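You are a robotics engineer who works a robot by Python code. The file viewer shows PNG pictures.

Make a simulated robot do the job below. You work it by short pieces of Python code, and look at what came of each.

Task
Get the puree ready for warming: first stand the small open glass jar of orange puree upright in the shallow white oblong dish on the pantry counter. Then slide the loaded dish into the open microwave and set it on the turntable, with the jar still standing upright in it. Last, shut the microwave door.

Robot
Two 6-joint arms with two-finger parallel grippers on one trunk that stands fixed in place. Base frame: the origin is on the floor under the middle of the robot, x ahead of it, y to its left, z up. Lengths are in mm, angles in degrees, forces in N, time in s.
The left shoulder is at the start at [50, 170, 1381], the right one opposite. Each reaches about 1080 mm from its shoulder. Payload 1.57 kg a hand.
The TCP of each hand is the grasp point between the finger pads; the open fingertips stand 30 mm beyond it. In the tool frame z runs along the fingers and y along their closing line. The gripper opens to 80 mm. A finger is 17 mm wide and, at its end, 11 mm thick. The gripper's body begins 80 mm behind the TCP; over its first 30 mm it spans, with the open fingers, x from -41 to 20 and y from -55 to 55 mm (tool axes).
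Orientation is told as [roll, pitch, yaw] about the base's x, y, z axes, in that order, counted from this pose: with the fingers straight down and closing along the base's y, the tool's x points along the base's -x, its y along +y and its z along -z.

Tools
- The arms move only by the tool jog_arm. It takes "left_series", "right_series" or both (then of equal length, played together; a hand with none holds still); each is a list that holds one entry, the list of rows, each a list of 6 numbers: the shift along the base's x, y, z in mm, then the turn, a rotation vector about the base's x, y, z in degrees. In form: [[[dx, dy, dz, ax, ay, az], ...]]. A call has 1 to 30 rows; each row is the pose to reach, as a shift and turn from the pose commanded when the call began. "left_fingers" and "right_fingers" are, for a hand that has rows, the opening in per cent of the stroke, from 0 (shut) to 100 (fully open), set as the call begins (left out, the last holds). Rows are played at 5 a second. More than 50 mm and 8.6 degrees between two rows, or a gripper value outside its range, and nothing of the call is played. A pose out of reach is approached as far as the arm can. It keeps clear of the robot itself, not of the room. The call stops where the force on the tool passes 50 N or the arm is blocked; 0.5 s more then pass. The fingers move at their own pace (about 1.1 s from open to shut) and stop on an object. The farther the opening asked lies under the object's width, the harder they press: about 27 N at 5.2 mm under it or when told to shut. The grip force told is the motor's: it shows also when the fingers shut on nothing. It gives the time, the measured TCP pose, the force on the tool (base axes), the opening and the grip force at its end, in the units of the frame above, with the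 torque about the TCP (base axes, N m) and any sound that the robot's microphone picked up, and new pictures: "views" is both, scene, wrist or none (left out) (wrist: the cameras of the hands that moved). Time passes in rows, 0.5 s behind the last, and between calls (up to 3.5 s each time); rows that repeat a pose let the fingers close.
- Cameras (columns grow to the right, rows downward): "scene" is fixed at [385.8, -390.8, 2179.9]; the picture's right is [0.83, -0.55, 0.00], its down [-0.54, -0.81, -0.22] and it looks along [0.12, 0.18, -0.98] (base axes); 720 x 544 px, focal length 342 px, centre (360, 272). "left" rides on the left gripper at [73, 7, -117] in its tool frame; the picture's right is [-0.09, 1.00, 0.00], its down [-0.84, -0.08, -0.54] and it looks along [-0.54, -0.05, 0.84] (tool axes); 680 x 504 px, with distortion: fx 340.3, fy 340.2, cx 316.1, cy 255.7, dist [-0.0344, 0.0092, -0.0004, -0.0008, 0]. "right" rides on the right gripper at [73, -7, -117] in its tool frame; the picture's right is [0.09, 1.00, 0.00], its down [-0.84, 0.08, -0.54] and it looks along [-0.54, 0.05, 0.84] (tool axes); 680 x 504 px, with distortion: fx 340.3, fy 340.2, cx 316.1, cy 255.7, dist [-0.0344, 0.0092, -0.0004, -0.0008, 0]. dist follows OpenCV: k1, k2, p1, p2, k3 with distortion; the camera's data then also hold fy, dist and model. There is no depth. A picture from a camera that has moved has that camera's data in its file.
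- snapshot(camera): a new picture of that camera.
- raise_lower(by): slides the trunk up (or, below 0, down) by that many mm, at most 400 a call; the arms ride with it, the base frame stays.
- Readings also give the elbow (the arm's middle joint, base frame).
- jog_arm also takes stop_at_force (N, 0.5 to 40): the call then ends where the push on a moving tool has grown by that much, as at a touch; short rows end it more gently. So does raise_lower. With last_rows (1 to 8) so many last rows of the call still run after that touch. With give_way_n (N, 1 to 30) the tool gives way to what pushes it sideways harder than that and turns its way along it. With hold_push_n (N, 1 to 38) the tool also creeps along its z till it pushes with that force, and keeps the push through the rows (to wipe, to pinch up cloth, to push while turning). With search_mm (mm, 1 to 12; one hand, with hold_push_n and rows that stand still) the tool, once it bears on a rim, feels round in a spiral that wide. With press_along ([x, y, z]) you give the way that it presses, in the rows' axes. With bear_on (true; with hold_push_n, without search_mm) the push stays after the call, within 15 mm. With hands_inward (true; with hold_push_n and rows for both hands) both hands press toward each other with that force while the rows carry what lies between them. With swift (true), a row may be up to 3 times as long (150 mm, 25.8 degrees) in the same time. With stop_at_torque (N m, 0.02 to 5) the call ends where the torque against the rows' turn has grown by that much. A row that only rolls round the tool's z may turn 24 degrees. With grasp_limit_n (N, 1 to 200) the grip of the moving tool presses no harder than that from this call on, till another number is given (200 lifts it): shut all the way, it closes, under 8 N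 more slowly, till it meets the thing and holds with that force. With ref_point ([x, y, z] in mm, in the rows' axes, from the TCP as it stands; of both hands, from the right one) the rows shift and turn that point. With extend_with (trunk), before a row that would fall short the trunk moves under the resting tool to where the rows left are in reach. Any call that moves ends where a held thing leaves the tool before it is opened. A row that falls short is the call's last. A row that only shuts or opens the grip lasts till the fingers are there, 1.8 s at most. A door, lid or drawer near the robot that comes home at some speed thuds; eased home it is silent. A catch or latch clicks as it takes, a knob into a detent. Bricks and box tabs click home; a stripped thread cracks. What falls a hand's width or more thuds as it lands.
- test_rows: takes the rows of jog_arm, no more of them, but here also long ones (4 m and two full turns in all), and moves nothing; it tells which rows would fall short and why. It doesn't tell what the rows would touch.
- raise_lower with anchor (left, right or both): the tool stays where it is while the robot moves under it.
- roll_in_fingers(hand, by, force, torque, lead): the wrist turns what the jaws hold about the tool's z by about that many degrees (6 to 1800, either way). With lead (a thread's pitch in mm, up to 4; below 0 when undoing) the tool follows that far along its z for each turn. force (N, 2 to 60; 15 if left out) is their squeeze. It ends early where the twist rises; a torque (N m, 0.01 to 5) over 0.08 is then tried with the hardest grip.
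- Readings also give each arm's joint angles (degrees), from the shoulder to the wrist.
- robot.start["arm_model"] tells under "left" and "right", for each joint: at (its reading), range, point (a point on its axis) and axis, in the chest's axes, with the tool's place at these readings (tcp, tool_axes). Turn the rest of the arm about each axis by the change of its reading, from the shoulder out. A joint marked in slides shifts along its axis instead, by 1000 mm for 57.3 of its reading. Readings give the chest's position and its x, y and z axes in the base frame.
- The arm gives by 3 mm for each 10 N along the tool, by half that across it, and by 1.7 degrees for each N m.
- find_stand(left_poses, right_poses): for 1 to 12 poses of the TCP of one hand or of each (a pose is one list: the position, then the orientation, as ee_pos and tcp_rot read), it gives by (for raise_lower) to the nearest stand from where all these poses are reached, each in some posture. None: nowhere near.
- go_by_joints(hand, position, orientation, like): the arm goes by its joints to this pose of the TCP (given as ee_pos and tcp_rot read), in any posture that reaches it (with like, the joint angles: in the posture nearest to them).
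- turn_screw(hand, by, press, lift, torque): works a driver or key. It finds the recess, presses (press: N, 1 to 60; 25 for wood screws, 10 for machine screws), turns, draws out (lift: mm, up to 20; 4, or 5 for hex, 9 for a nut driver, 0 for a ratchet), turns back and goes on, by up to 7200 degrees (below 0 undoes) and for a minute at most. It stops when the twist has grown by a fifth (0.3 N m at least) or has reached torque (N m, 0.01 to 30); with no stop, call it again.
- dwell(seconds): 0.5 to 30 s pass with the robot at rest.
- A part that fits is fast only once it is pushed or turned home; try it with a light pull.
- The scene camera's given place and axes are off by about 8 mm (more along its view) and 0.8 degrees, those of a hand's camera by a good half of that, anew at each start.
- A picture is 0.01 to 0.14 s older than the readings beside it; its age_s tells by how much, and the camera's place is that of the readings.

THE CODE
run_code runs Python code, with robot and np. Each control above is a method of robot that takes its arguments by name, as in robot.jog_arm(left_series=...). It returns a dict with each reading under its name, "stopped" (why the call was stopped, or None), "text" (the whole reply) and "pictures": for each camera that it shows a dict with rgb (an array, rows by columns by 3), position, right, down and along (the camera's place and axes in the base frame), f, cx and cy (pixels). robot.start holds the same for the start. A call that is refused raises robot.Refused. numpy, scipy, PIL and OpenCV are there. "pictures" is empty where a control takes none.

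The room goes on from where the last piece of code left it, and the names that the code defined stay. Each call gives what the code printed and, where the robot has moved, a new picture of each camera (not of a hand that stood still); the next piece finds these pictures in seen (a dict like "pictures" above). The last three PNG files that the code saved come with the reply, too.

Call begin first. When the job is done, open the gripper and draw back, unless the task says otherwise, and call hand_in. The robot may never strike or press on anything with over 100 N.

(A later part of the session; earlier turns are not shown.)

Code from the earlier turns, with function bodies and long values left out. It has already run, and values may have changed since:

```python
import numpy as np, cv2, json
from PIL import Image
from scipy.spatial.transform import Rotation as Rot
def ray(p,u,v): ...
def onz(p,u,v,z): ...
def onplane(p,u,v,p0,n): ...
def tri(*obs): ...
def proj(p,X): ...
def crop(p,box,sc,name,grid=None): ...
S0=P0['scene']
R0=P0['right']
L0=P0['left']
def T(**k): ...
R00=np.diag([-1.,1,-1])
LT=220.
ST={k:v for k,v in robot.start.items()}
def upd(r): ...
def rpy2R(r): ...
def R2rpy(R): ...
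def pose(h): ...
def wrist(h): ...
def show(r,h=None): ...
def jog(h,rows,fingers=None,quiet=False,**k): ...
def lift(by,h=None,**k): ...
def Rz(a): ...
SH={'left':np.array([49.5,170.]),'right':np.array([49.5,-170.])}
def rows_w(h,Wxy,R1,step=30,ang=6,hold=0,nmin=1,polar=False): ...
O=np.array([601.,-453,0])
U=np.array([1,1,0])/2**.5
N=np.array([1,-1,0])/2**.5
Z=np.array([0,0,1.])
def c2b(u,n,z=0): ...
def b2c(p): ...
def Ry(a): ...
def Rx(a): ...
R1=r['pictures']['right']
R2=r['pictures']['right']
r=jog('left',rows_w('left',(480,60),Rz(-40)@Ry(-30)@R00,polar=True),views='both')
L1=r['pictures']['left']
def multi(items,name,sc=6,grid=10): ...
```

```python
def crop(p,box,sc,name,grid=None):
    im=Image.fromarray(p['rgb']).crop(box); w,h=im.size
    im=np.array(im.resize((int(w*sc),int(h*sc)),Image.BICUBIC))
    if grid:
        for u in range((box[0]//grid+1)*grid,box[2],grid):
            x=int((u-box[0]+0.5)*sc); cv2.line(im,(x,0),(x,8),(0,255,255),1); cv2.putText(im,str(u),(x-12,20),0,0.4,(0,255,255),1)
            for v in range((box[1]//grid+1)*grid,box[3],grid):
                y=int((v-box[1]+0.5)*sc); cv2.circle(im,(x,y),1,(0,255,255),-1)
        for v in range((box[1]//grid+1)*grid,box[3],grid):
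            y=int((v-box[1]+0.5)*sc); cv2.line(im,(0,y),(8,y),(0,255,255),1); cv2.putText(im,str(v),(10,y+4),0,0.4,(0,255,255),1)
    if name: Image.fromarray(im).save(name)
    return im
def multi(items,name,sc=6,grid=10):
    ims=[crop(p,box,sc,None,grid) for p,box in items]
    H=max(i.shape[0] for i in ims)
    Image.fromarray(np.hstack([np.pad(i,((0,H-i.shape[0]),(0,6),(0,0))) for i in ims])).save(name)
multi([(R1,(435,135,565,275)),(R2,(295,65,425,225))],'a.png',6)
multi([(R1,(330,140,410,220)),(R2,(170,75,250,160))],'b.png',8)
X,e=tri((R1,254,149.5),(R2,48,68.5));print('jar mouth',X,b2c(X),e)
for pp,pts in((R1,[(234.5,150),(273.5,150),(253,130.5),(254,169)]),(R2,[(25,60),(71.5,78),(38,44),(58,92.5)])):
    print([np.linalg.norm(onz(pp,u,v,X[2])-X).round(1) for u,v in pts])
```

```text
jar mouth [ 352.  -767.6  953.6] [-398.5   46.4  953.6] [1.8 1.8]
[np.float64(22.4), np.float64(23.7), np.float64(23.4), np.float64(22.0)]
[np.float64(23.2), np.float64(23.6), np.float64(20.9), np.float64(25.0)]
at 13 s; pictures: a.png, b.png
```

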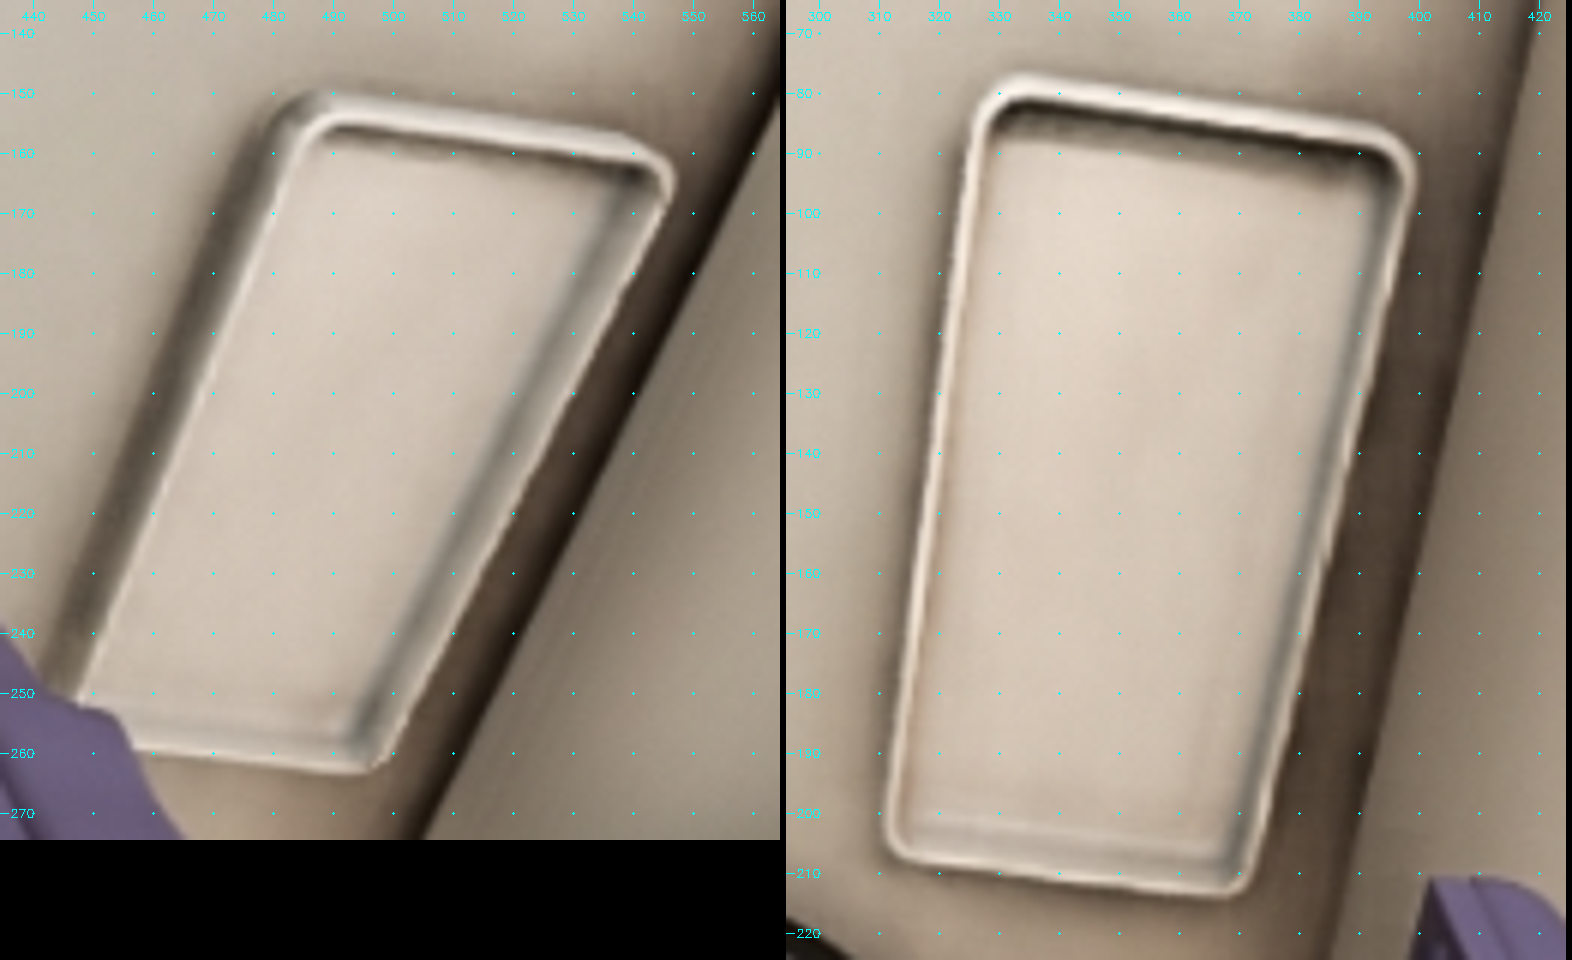

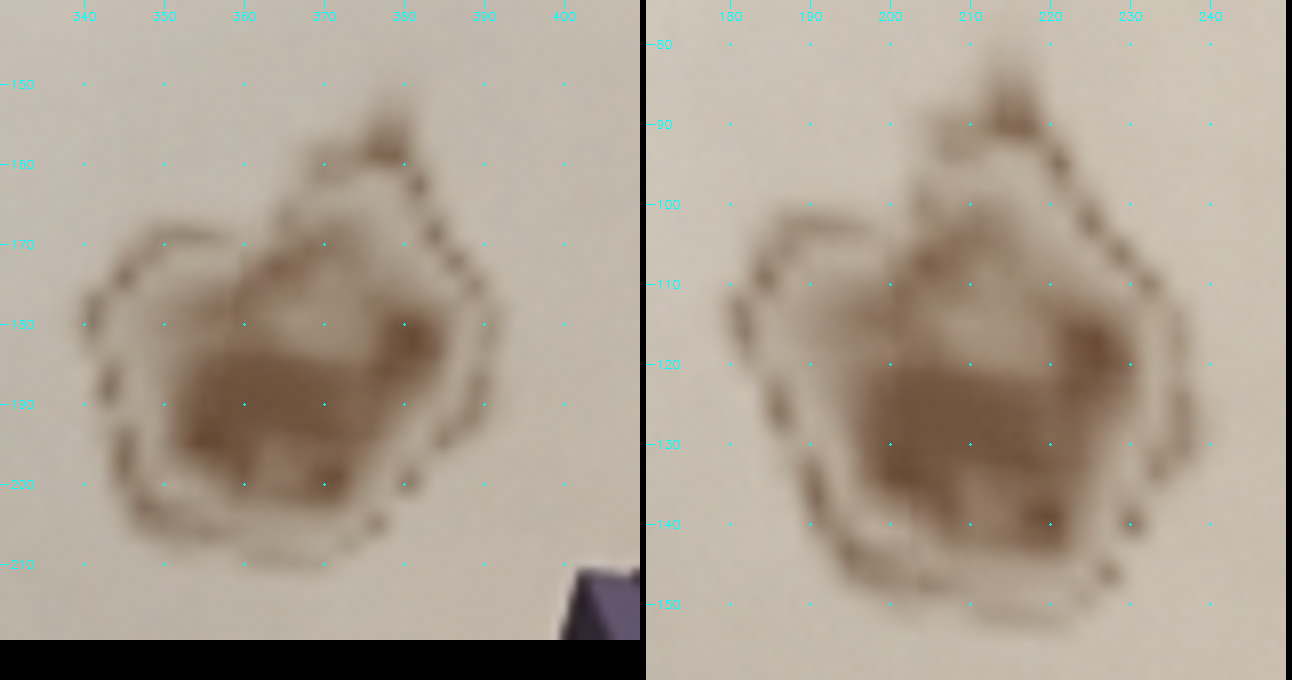

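```python
for a,b in [((377.8,158.3),(215.3,89.5)),((381.5,182),(226,118)),((376.5,205),(227.3,146.2)),((380.5,199.6),(230.5,140)),((345,174),(184.3,109)),((343,187.5),(186,125.5))]:
    X,e=tri((R1,*a),(R2,*b));print('stain',b2c(X),e)
for a,b in [((486.5,155),(328.5,81)),((545,162.5),(397,88.5)),((498,261.5),(371,211.8))]:
    X,e=tri((R1,*a),(R2,*b));print('dish',b2c(X),e)
for z in (895,900,905):
  print(z)
  print(' R2 right side',b2c([onz(R2,u,v,z) for u,v in [(324.7,90),(311,200),(399,97),(373,207),(340,77),(385,84.5),(320,209.5),(365,214.3)]]).tolist())
  print(' R1',b2c([onz(R1,u,v,z) for u,v in [(482.5,161),(447.5,249),(546.5,168),(501,257),(460,260),(493,263.5)]]).round(1).tolist())
print('mw top front right',[ (b2c(X),e) for X,e in [tri((R2,585,57),(S0,434,325))]])
print('mw side bottom',b2c([onz(R2,u,v,880) for u,v in [(419,70),(385,224),(427,44)]]))
print('counter edge',b2c([onz(R2,u,v,880) for u,v in [(10,6),(300,33),(420,46)]]),b2c([onz(R1,u,v,880) for u,v in [(101,80),(400,107),(575,125)]]))
```

```text
stain [-238.2   60.9  891.9] [1.6 1.6]
stain [-226.4   94.1  891.9] [1.4 1.4]
stain [-226.6  130.8  890.6] [1.5 1.5]
stain [-222.1  122.2  889.7] [1.6 1.6]
stain [-280.    87.9  890.3] [1.5 1.5]
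stain [-280.1  108.4  889.9] [1.6 1.6]
dish [-99.6  36.9 911.5] [1.6 1.6]
dish [-18.3  37.4 914.3] [1. 1.]
dish [-20.5 198.9 913.2] [1.4 1.4]
895
 R2 right side [[-103.00043502251691, 50.459524562091524, 895.0], [-107.51340668212417, 198.2965262651343, 895.0], [-9.79765210951364, 49.41855798666062, 895.0], [-15.270229549202242, 200.67371356490608, 895.0], [-86.02434246151064, 34.3059198190084, 895.0], [-29.998137896878593, 37.16596421652056, 895.0], [-92.92633374434959, 212.188322699106, 895.0], [-25.051640109823772, 213.5989006642589, 895.0]]
 R1 [[-93.0, 48.1, 895.0], [-99.0, 192.5, 895.0], [1.5, 48.6, 895.0], [-5.9, 199.5, 895.0], [-71.9, 211.3, 895.0], [-14.4, 213.2, 895.0]]
900
 R2 right side [[-103.14770086482032, 49.886393354899624, 900.0], [-107.61180968705638, 196.1227345804301, 900.0], [-10.954042929220737, 48.856697530610205, 900.0], [-16.367367689830836, 198.47418360281142, 900.0], [-86.35541181790036, 33.90768688751039, 900.0], [-30.935814058861975, 36.73676501826723, 900.0], [-93.18267387506978, 209.86412178493043, 900.0], [-26.042872982364237, 211.25942714327138, 900.0]]
 R1 [[-95.6, 46.8, 900.0], [-101.6, 189.6, 900.0], [-2.2, 47.3, 900.0], [-9.5, 196.5, 900.0], [-74.8, 208.2, 900.0], [-17.9, 210.0, 900.0]]
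905
 R2 right side [[-103.29496670712372, 49.313262147707704, 905.0], [-107.71021269198854, 193.94894289572568, 905.0], [-12.110433748927871, 48.29483707455983, 905.0], [-17.46450583045943, 196.2746536407168, 905.0], [-86.68648117429, 33.50945395601229, 905.0], [-31.873490220845355, 36.30756582001389, 905.0], [-93.4390140057899, 207.5399208707548, 905.0], [-27.034105854904766, 208.91995362228374, 905.0]]
 R1 [[-98.3, 45.4, 905.0], [-104.2, 186.7, 905.0], [-5.8, 46.0, 905.0], [-13.1, 193.5, 905.0], [-77.7, 205.2, 905.0], [-21.4, 206.9, 905.0]]
mw top front right [(array([  -2.3,   -5.1, 1193.4]), array([2.8, 2.8]))]
mw side bottom [[ 11.8  18.  880. ]
 [ 12.1 234.2 880. ]
 [ 14.5 -10.3 880. ]]
counter edge [[-474.4   -5.   880. ]
 [-138.1   -6.7  880. ]
 [   6.6   -7.4  880. ]] [[-602.6   -5.5  880. ]
 [-218.8   -7.1  880. ]
 [  24.7   -9.   880. ]]
at 13 s; pictures: none, as the robot has not moved
```

```python
RJ=Rz(45)@Ry(-15)@R00
JAR=c2b(-398.5,46.4,890)
def wxy(p,R): return (np.array(p)-LT*R[:,2])[:2]
r=jog('right',rows_w('right',wxy(JAR,RJ),RJ,polar=True),views='wrist');R3=r['pictures']['right']
r=jog('left',rows_w('left',(470,-20),Rz(-30)@Ry(-30)@R00,polar=True),views='both');L2=r['pictures']['left'];S2=r['pictures']['scene']
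print(proj(R3,JAR+[0,0,64]))
print('coffee',[(b2c(X),e) for X,e in [tri((R1,284.5,226),(R2,133,171))]])
crop(L2,(70,100,500,390),3.5,'c.png',20)
```

```text
t 16.3 stopped None chest z 1459.6
  right [352.9, -768.0, 1247.8] [0.1, -15.2, 45.0] F [0.0, -0.7, 0.8] M [0.01, 0.0, 0.0] w 80.0 g 0.1 q [67.7, 0.0, 8.8, 7.8, 14.0, -95.8, -112.1]
t 17.6 stopped None chest z 1459.6
  left [565.0, -74.5, 1269.3] [0.2, -30.0, -30.4] F [-0.2, -0.7, -0.4] M [0.03, 0.0, 0.0] w 79.9 g 0.1 q [-24.0, 0.0, 1.6, 1.8, 3.5, -60.2, -7.2]
[[322.2  33.9]]
coffee [(array([-361.6,  177.5,  891.9]), array([1., 1.]))]
at 18 s; pictures: scene, right, left, c.png
```

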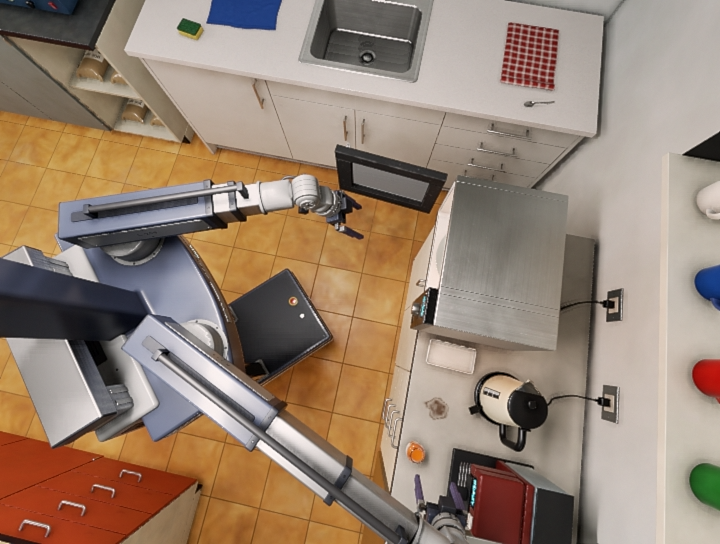

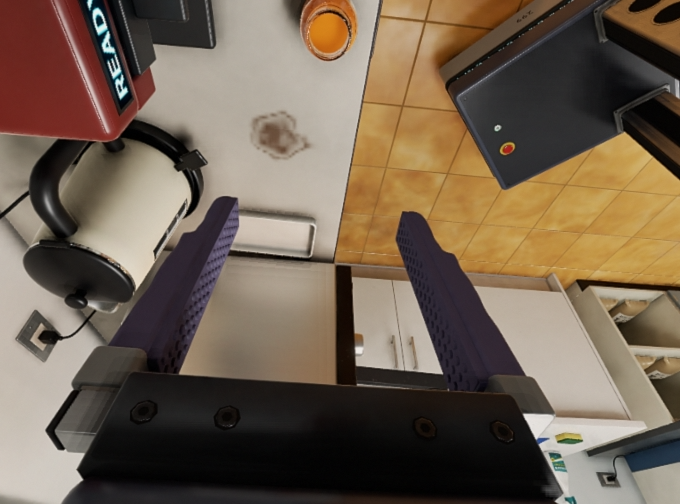

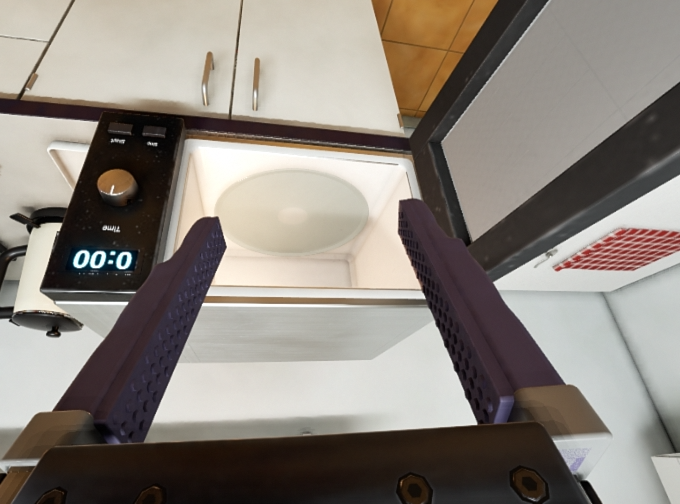

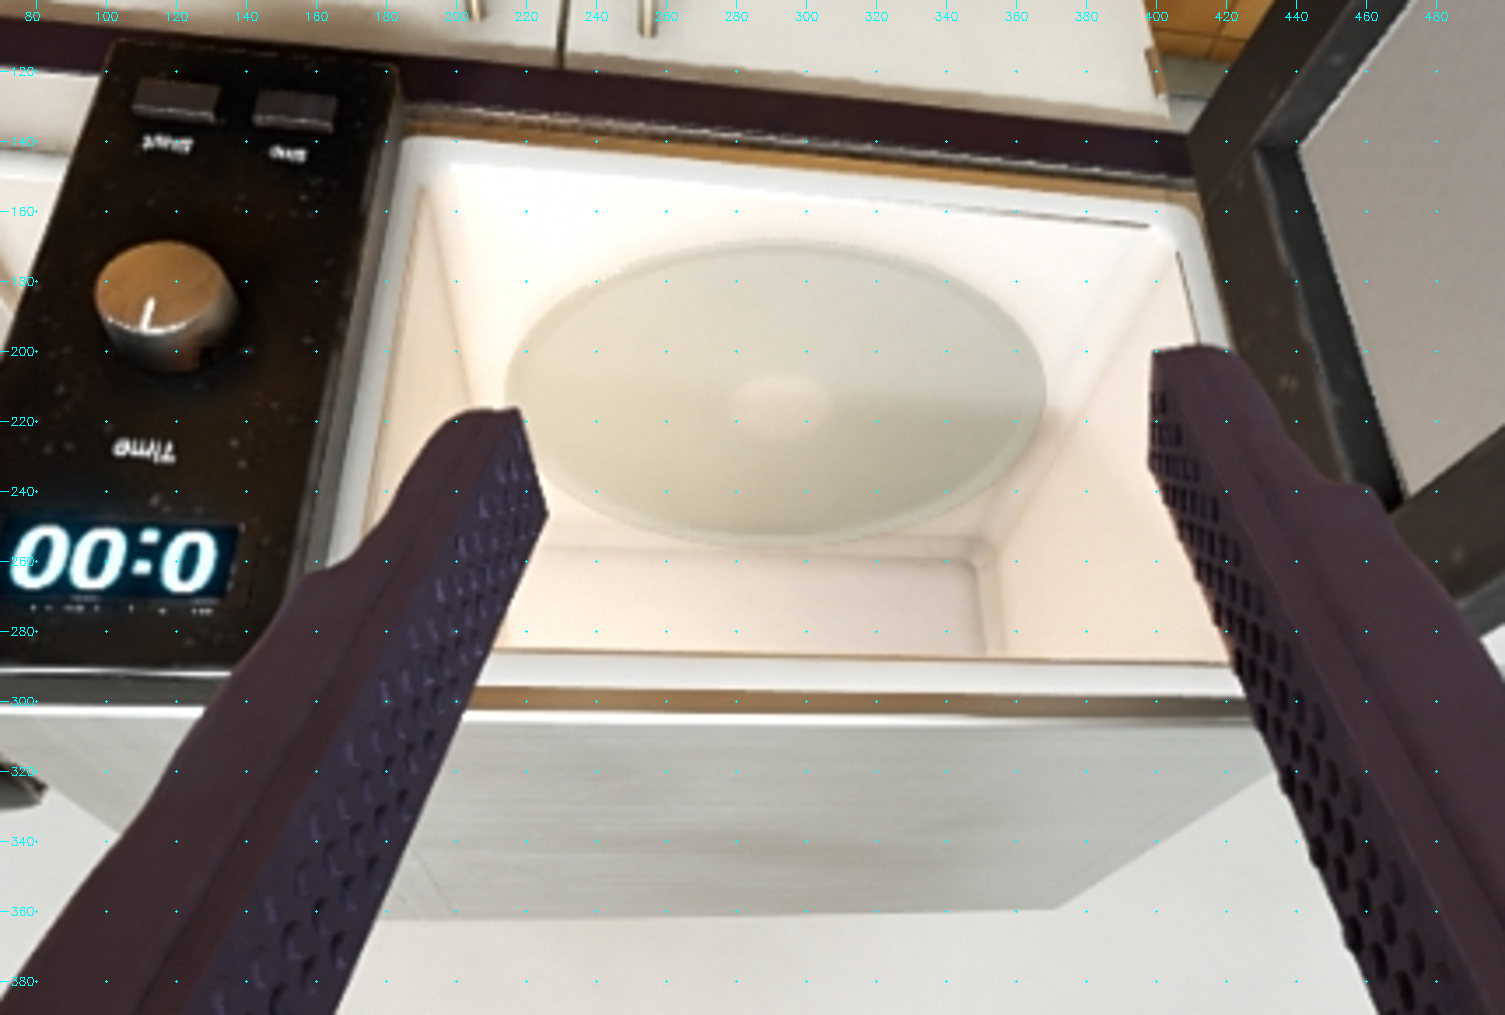

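```python
multi([(R3,(240,0,370,170)),(R0,(220,280,300,340))],'a.png',6)
multi([(R3,(215,190,345,280)),(R3,(90,0,230,180))],'b.png',6)
multi([(R2,(200,185,260,255)),(R2,(380,195,440,265)),(L2,(180,200,240,270)),(L2,(380,185,440,255))],'c.png',6)
```

```text
at 18 s; pictures: a.png, b.png, c.png
```

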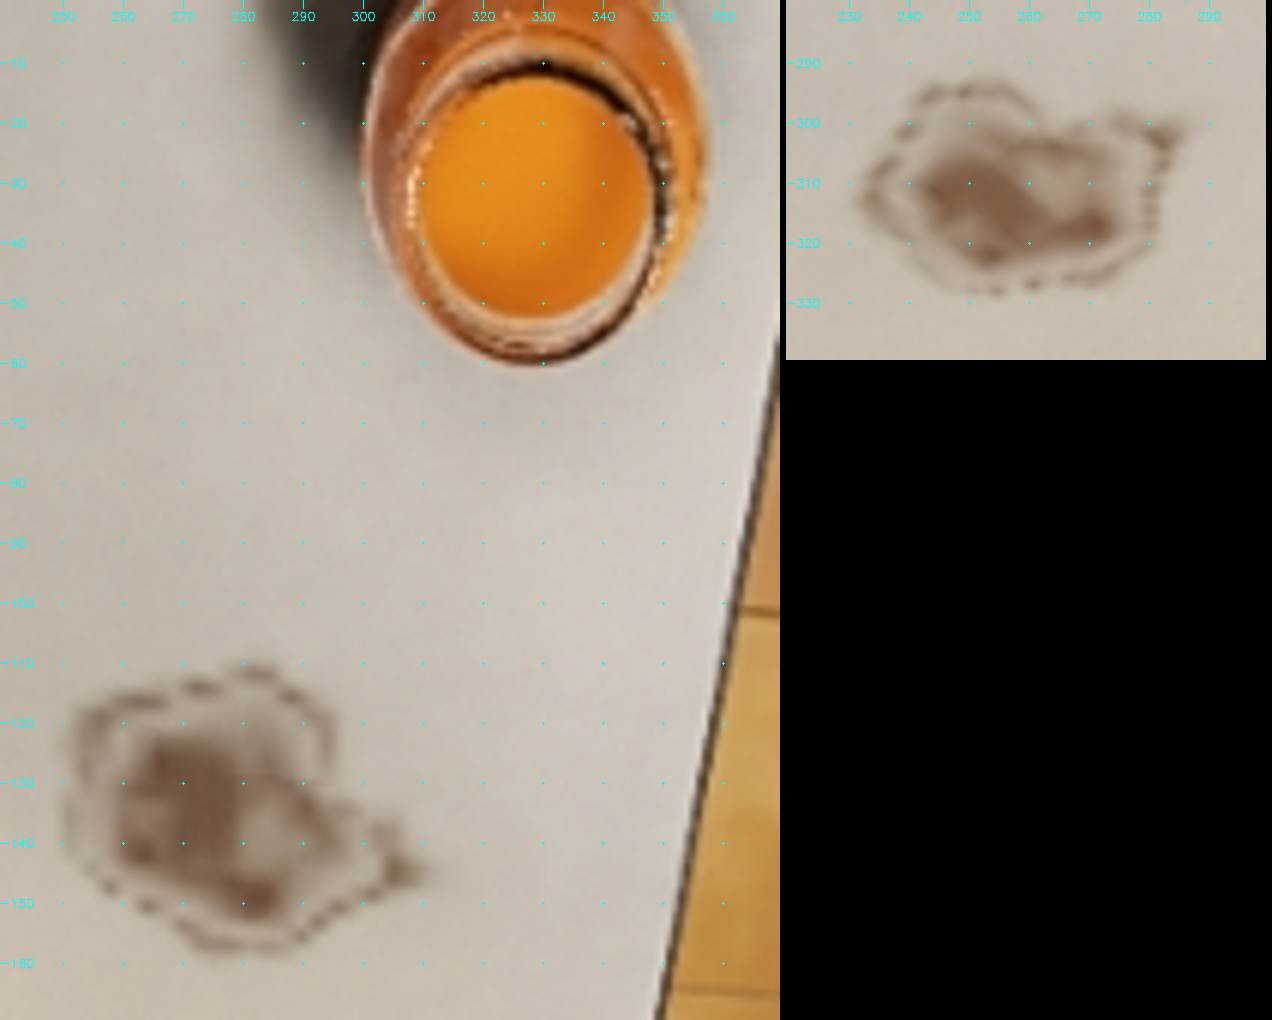

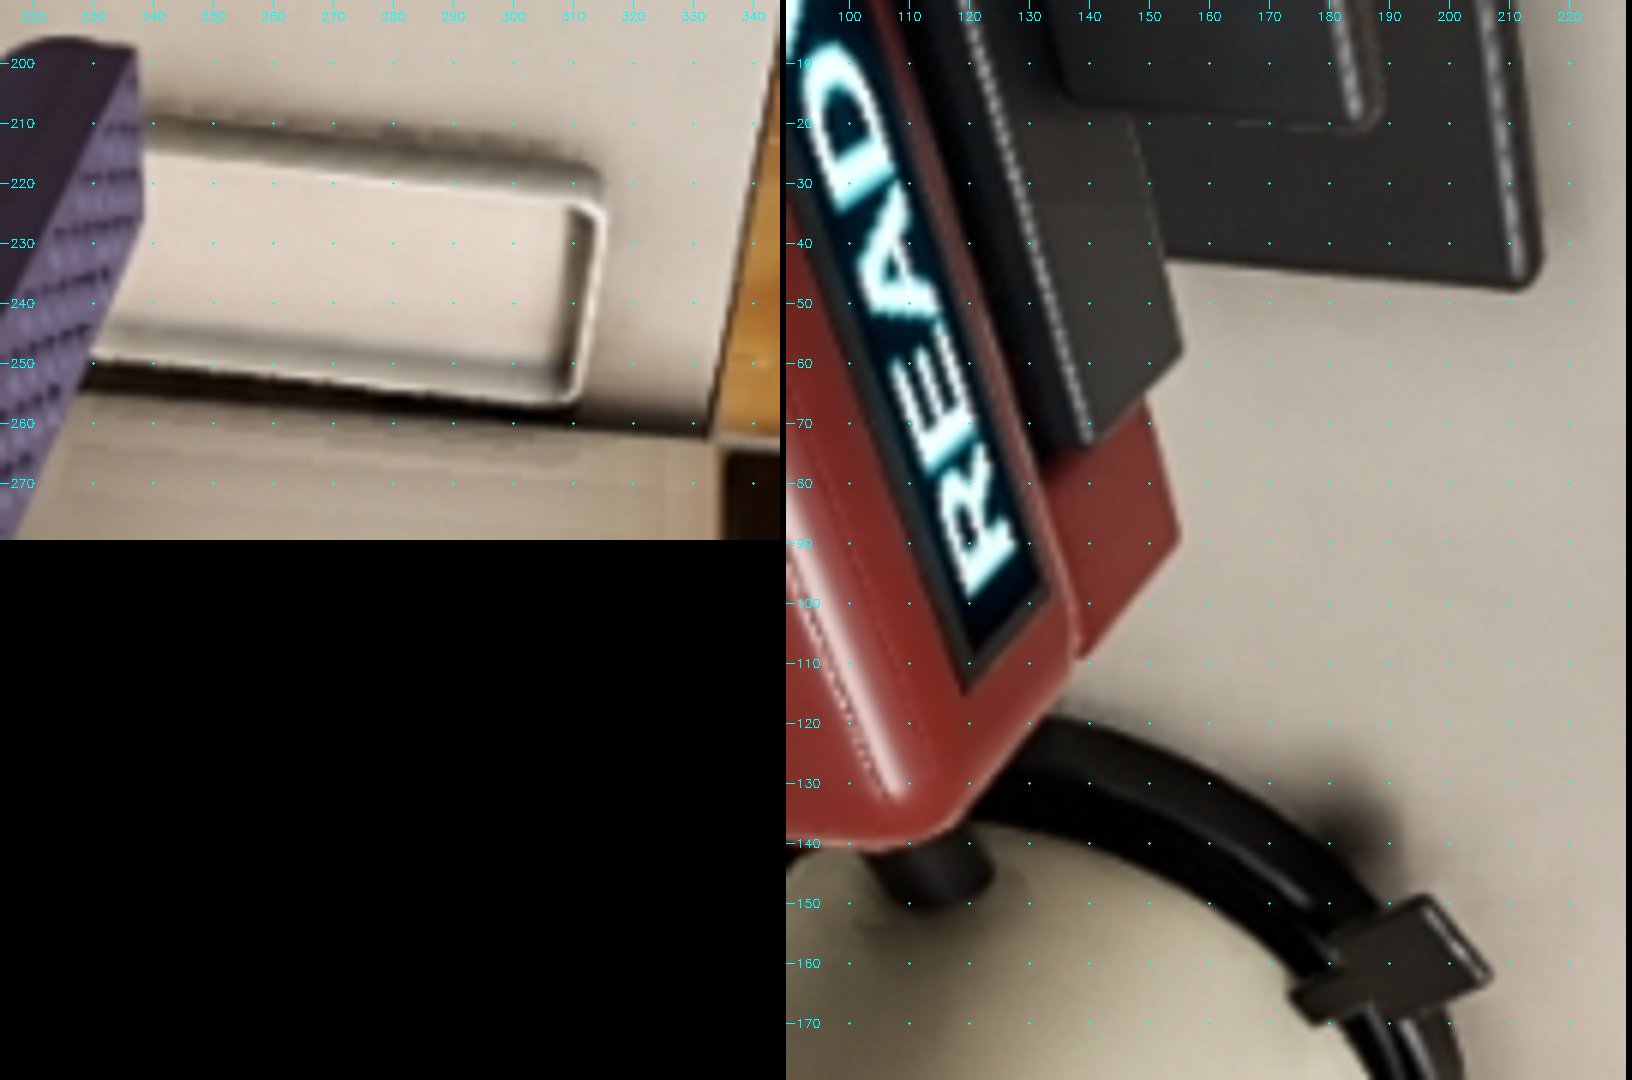

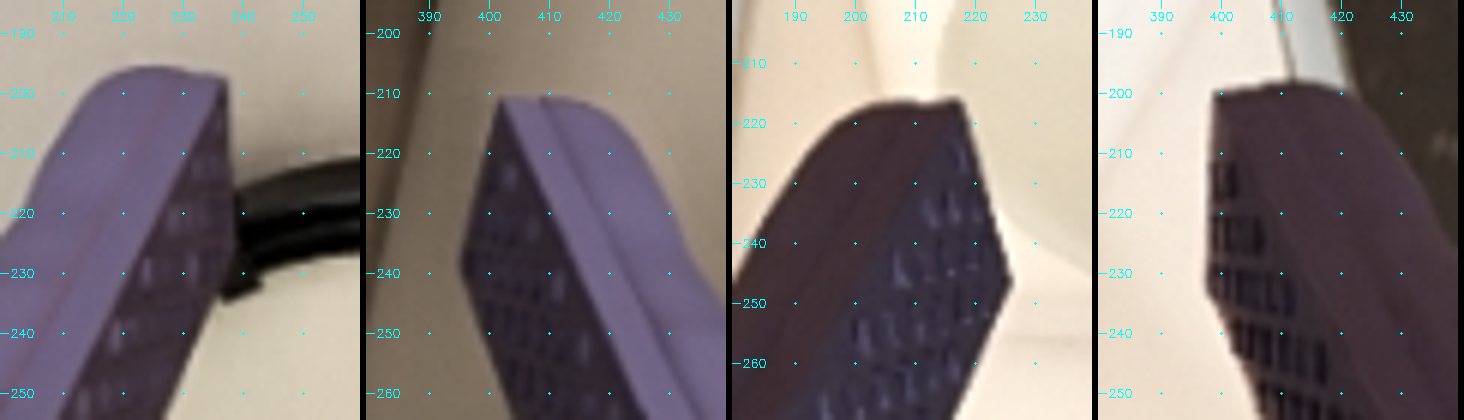

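```python
from scipy.optimize import least_squares
def corr(p,c):
    B=np.stack([p['right'],p['down'],p['along']],1).astype(float)
    B2=B@Rot.from_rotvec(np.radians(c[:3])).as_matrix()
    q=dict(p);q['right'],q['down'],q['along']=B2.T;q['position']=np.array(p['position'])+B@np.array(c[3:6]);return q
trR={'s1':[(R1,377.8,158.3),(R2,215.3,89.5),(R3,305.5,144.6),(R0,282.5,302.3)],
's2':[(R1,381.5,182),(R2,226,118),(R3,282.8,149.5),(R0,271,317)],
's3':[(R1,376.5,205),(R2,227.3,146.2),(R3,257.8,147.2),(R0,254.6,328)],
's4':[(R1,380.5,199.6),(R2,230.5,140),(R3,264,150.5),(R0,260.7,326.8)],
's5':[(R1,345,174),(R2,184.3,109),(R3,288,115.3),(R0,254.7,294.5)],
's6':[(R1,343,187.5),(R2,186,125.5),(R3,272.5,114),(R0,239.7,301.3)],
'jar':[(R1,254,149.5),(R2,48,68.5),(R3,328.7,34.7)],
'd1':[(R1,486.5,155),(R2,328.5,81),(R3,313.5,224.5)],
'd2':[(R1,545,162.5),(R2,397,88.5),(R3,310,256)],
'tray':[(R1,284.5,226),(R2,133,171),(R3,213.5,46.5)],
'cc':[(R0,87.5,56.3),(R1,100.7,79)]}
def BA(tr,sig=(0.5,4)):
    names=list(tr);X0=np.concatenate([tri(*tr[n])[0] for n in names])
    def f(x):
        c=x[:6];res=[c[:3]/sig[0],c[3:]/sig[1]]
        for i,n in enumerate(names):
            for p,u,v in tr[n]: res.append((proj(corr(p,c),x[6+3*i:9+3*i])[0]-[u,v])/0.7)
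        return np.concatenate(res)
    s=least_squares(f,np.r_[np.zeros(6),X0],loss='soft_l1')
    print('c',s.x[:6].round(2).tolist(),'rms px',np.sqrt(np.mean(s.fun[6:]**2))*0.7,'before',np.sqrt(np.mean(f(np.r_[np.zeros(6),X0])[6:]**2))*.7)
    P={n:s.x[6+3*i:9+3*i] for i,n in enumerate(names)}
    for n in names: print(n,b2c(P[n]))
    return s.x[:6],P
cR,PR=BA(trR)
p,R=pose('right')
for c in (np.zeros(6),cR):
    print(proj(corr(R3,c),[p+R@np.array([x,y,30]) for y in(-40,40) for x in (8.5,-8.5)]).round(1).tolist())
print('obs (237.3,197.3),(238.6,225),(402,211),(395.3,238.5)')
X,e=tri((corr(R3,cR),119.5,115),(corr(R1,cR),244,338));print('coffee display',b2c(X),e)
X,e=tri((corr(R3,cR),155.5,58),(corr(R1,cR),247,289));print('coffee spout',b2c(X),e)
X,e=tri((corr(R3,cR),206.5,162),(corr(R1,cR),377,256.5));print('kettle lever',b2c(X),e)
```

```text
c [-0.28, -0.87, 0.21, 1.75, 3.08, -10.67] rms px 0.7200075384909546 before 1.6841363302629098
s1 [-243.2   60.4  902.7]
s2 [-231.9   93.7  902.5]
s3 [-232.4  130.2  902.7]
s4 [-227.7  121.5  902.3]
s5 [-284.7   86.2  902.6]
s6 [-285.4  107.3  903.1]
jar [-402.6   43.   966.7]
d1 [-103.6   37.8  920.6]
d2 [-21.7  39.1 921.3]
tray [-365.3  173.4  910.7]
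cc [-602.6  -11.   904.1]
[[228.4, 194.7], [230.0, 227.3], [399.9, 209.5], [392.2, 240.5]]
[[235.6, 191.1], [237.1, 221.8], [396.5, 204.1], [389.7, 233.6]]
obs (237.3,197.3),(238.6,225),(402,211),(395.3,238.5)
coffee display [-387.7  182.8 1130.4] [0.7 0.7]
coffee spout [-398.4  182.4 1053.9] [0.4 0.4]
kettle lever [-224.4  197.   938.7] [0.2 0.2]
at 18 s; pictures: none, as the robot has not moved
```

```python
def toolcam(pic,h):
    p,R=pose(h);q=dict(pic)
    for k in('right','down','along'):q[k]=R.T@pic[k]
    q['position']=R.T@(pic['position']-p);return q
TC={'right':toolcam(R3,'right'),'left':toolcam(L2,'left')}
FO={'right':[(237.3,197.3),(238.6,225),(402,211),(395.3,238.5)],'left':[(217.7,216.2),(226.2,246.5),(398.7,199.7),(397.6,231)]}
def BA(tr,h,sig=(0.5,5)):
    names=list(tr);X0=np.concatenate([tri(*tr[n])[0] for n in names])
    def f(x):
        c=x[:6];res=[c[:3]/sig[0],c[3:]/np.array([4,4,7]),[(x[6]-8)/1.,(x[7]-30)/1.]]
        res.append((proj(corr(TC[h],c),[[a*x[6],y,x[7]] for y in(-40,40) for a in (1,-1)])-FO[h]).ravel()/1.0)
        for i,n in enumerate(names):
            for p,u,v in tr[n]: res.append((proj(corr(p,c),x[8+3*i:11+3*i])[0]-[u,v])/0.7)
        return np.concatenate(res)
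    s=least_squares(f,np.r_[np.zeros(6),8,30,X0],loss='soft_l1')
    print('c',s.x[:8].round(2).tolist(),'rms px',np.sqrt(np.mean(s.fun[16:]**2))*0.7,'fingers',s.fun[8:16])
    P={n:s.x[8+3*i:11+3*i] for i,n in enumerate(names)}
    for n in names: print(n,b2c(P[n]))
    return s.x[:6],P
cR,PR=BA(trR,'right')
JAR=PR['jar'].copy()
r=jog('right',rows_w('right',wxy(JAR,RJ),RJ))
lift(-190,'right')
R4=robot.snapshot(camera='right')['pictures']['right'];L3=robot.snapshot(camera='left')['pictures']['left']
print(proj(corr(R4,cR),JAR))
crop(R4,(200,40,440,280),5,'a.png',10)
crop(L3,(40,130,540,480),3,'c.png',20)
```

```text
c [-0.33, -0.51, 0.29, -1.14, 0.29, -7.94, 7.75, 29.22] rms px 0.7752193602047769 fingers [ 0.2  0.3  0.2  1.  -0.8 -0.4 -0.6 -0.7]
s1 [-242.9   60.   898.9]
s2 [-231.5   93.2  898.7]
s3 [-231.9  129.7  898.8]
s4 [-227.3  120.9  898.4]
s5 [-284.3   85.8  898.6]
s6 [-285.   107.   898.9]
jar [-402.2   43.2  962.5]
d1 [-103.6   37.   918. ]
d2 [-21.9  38.1 919.2]
tray [-364.4  173.2  906.6]
cc [-602.8  -10.7  899. ]
t 18.4 stopped None chest z 1461.0
  right [346.8, -768.0, 1246.4] [0.0, -14.6, 45.0] F [-0.6, -0.5, 0.4] M [-0.03, 0.04, -0.02] w 80.0 g 0.1 q [68.1, 0.0, 8.7, 7.7, 13.5, -95.6, -112.4]
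t 21.1 stopped None chest z 1269.6
  right [346.4, -768.7, 1056.4] [0.0, -14.6, 45.0] F [-0.9, -0.9, 0.7] M [0.02, 0.03, 0.0] w 80.0 g 0.0 q [68.0, 0.0, 8.7, 7.7, 13.5, -95.6, -112.4]
[[321.8 137.1]]
at 21 s; pictures: scene, right, left, a.png, c.png
```

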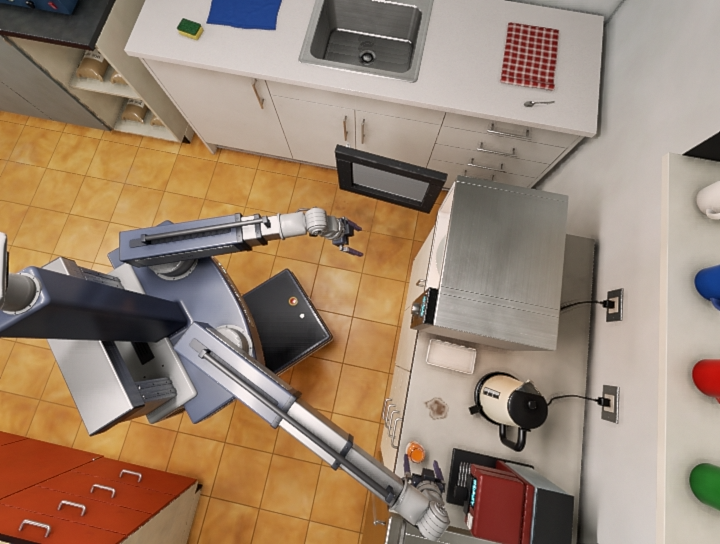

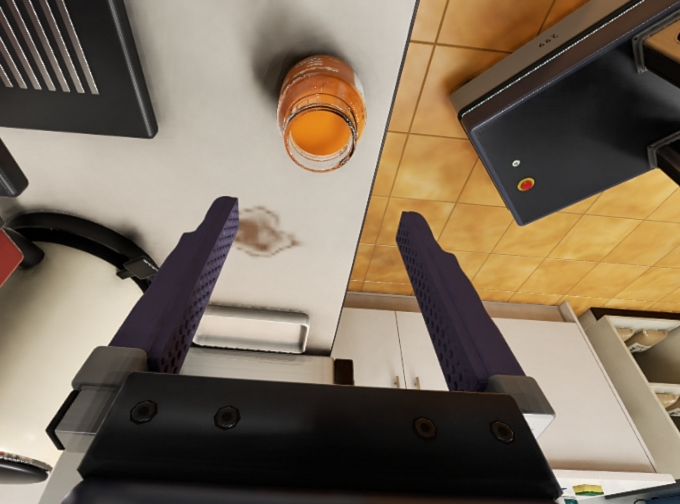

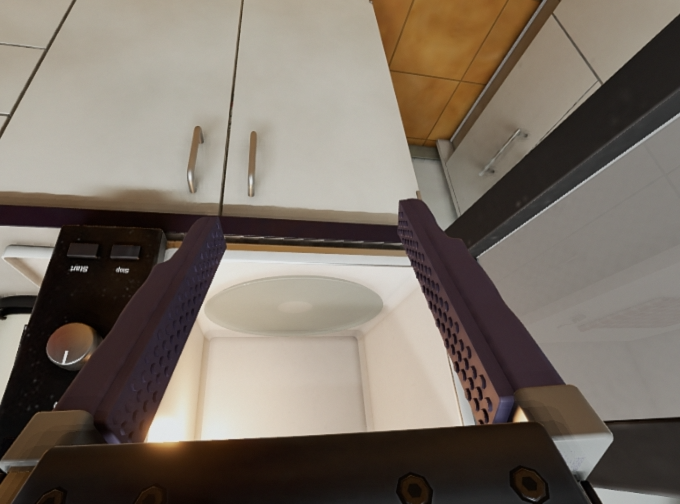

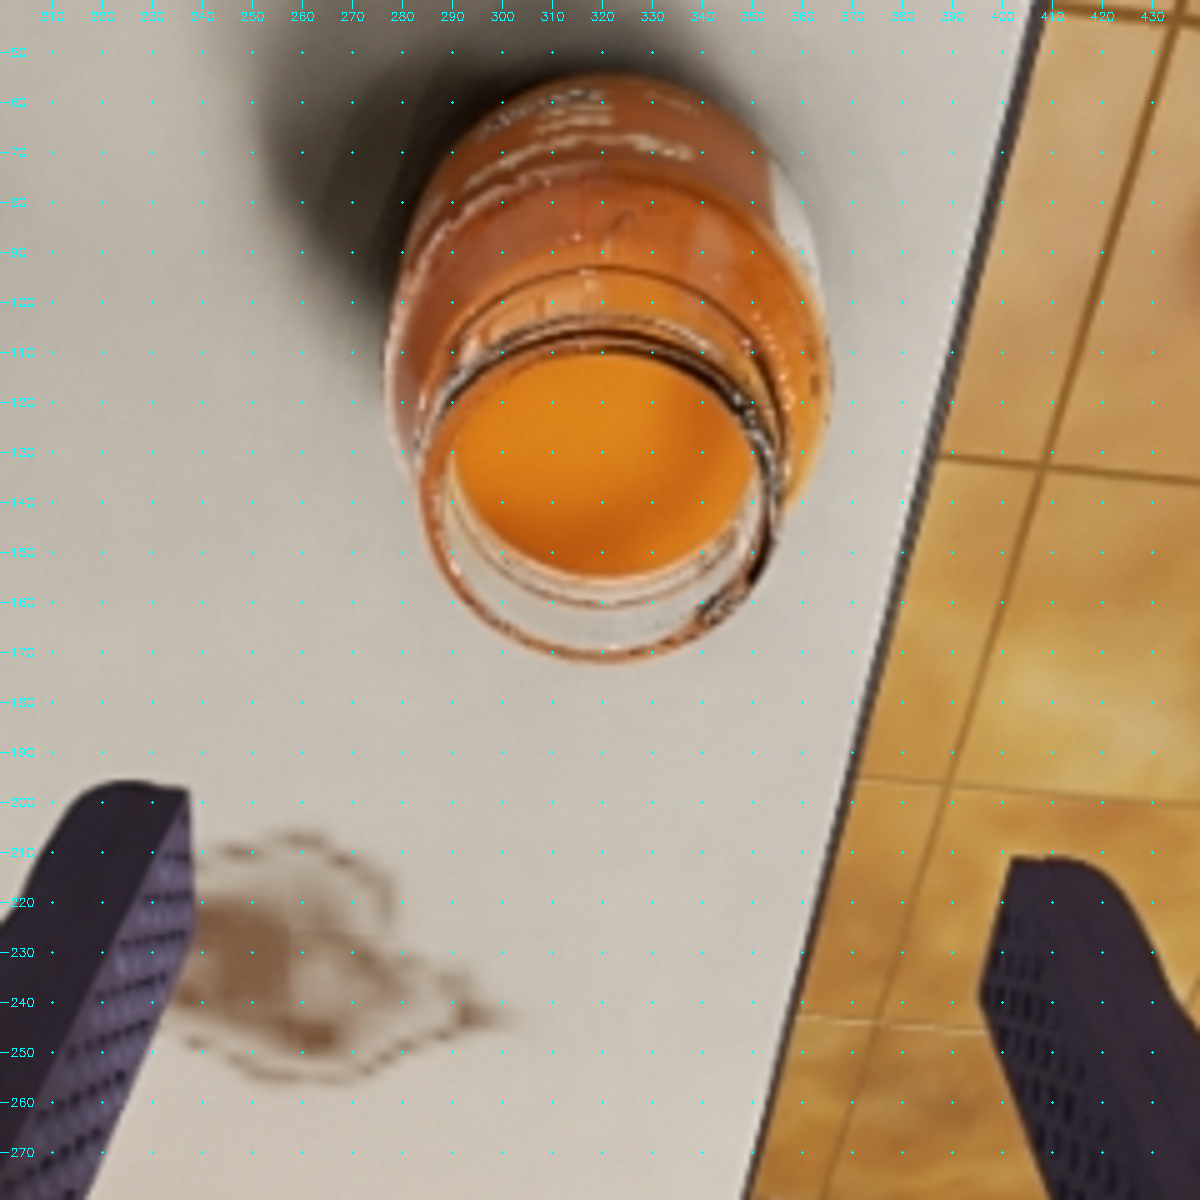

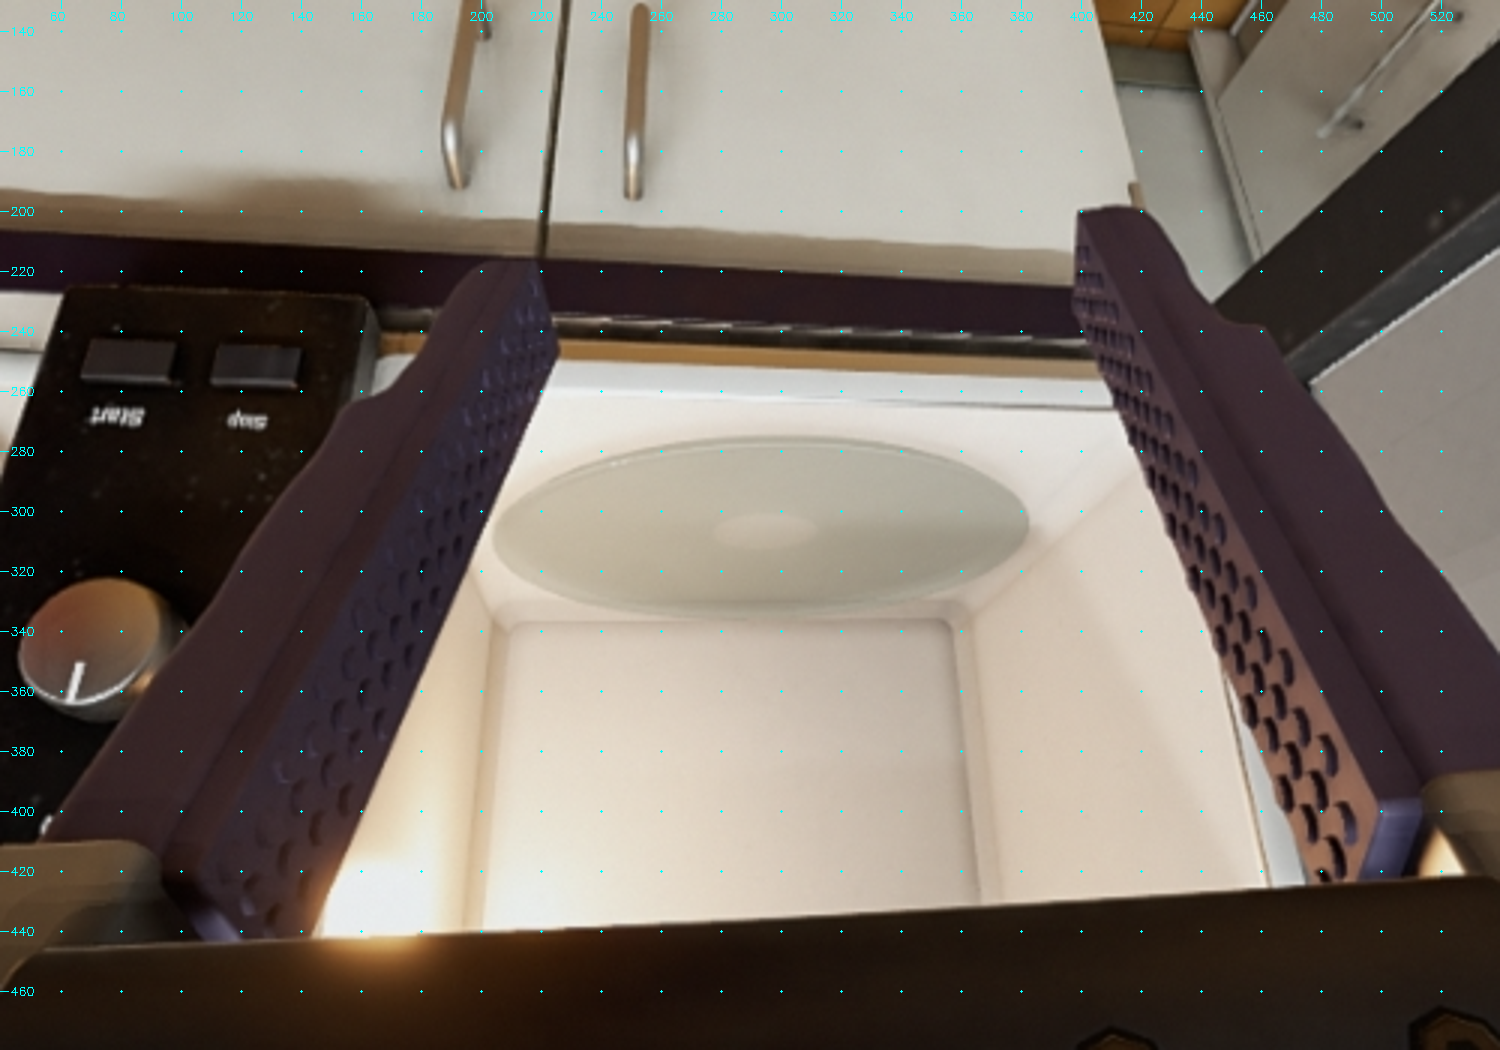

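```python
trR['jar'].append((R4,320.3,138.5));trR['s1'].append((R4,293.5,242.5));trR['s2'].append((R4,262,246.5));trR['s5'].append((R4,267.5,211.5));trR['s6'].append((R4,247.5,210.2))
trR['tray'].append((R4,155.5,136))
cR,PR=BA(trR,'right')
trL={'start':[(L1,143,181),(L2,117.5,140.5),(L3,78.7,268)],
'stop':[(L1,171,180),(L2,152,143.5),(L3,122,270)],
'knobmark':[(L1,138.3,222.5),(L2,112.8,185),(L3,66,350.5)],
'hub':[(L1,310,226.5),(L2,293.5,215.5),(L3,294.5,306.5)],
'backcorner':[(L1,373.3,263.5),(L2,347,260),(L3,355.5,337)],
'sill_left':[(L1,402,169.5),(L2,398,164.3),(L0,239,334.5)],
'cabdoor':[(L1,241.7,146.5),(L2,229.7,119),(L3,220,216),(L0,70,197)],
'winc':[(L1,437,145),(L2,441,142),(L3,476,258),(L0,290,327)],
'h1':[(L2,255,110),(L3,251,196),(L0,109,208)],
}
cL,PL=BA(trL,'left')
def circ(c,r,n=48):
    a=np.linspace(0,2*np.pi,n);return np.array(c)+r*np.stack([np.cos(a),np.sin(a),0*a],1)
def overlay(p,c,lines,box,sc,name=None,grid=None):
    im=crop(p,box,sc,None,grid);q=corr(p,c)
    for L in lines:
        L=np.array(L,float)
        if len(L)<20: L=np.vstack([np.linspace(L[i],L[i+1],10) for i in range(len(L)-1)])
        uv=((proj(q,L)-box[:2]+0.5)*sc).round().astype(np.int32)
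        cv2.polylines(im,[uv],False,(0,255,0),1,cv2.LINE_AA)
    if name:Image.fromarray(im).save(name)
    return im
def hs(ims,name):
    H=max(i.shape[0] for i in ims)
    Image.fromarray(np.hstack([np.pad(i,((0,H-i.shape[0]),(0,6),(0,0))) for i in ims])).save(name)
J=PR['jar'];ln=[circ(J,22.5),circ([J[0],J[1],940],29),circ([J[0],J[1],903],29)]
hs([overlay(R4,cR,ln,(260,40,380,190),6),overlay(R2,cR,ln,(15,20,120,110),8)],'a.png')
```

```text
c [-0.61, -0.59, 0.14, -0.48, -0.18, -10.05, 7.84, 28.82] rms px 0.7377226710409936 fingers [ 0.3  0.2  0.2  0.9 -2.2 -0.2 -2.1 -0.6]
s1 [-243.    60.5  902.5]
s2 [-231.7   94.3  901.7]
s3 [-232.   130.1  902.5]
s4 [-227.4  121.4  902. ]
s5 [-284.3   86.7  902.1]
s6 [-284.9  107.3  903. ]
jar [-402.4   43.9  964.7]
d1 [-104.2   37.3  921.2]
d2 [-22.8  38.3 922.4]
tray [-364.   173.6  912. ]
cc [-602.8   -9.7  900.8]
c [-0.14, -1.05, 0.73, 6.45, -2.25, 6.22, 7.94, 24.35] rms px 0.8548303287111201 fingers [ 1.2  0.7  1.5  0.2 -1.1 -0.5 -0.6  0. ]
start [ 27.2 -40.7 969.6]
stop [ 72.4 -41.1 971. ]
knobmark [  50.3  -65.6 1064.8]
hub [286.6 159.9 943. ]
backcorner [440.9 329.9 955.6]
sill_left [453.6   5.9 929.6]
cabdoor [168.8  -1.7 865.8]
winc [481.1 -83.3 965.3]
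h1 [207.7  17.5 815.4]
at 21 s; pictures: a.png
```

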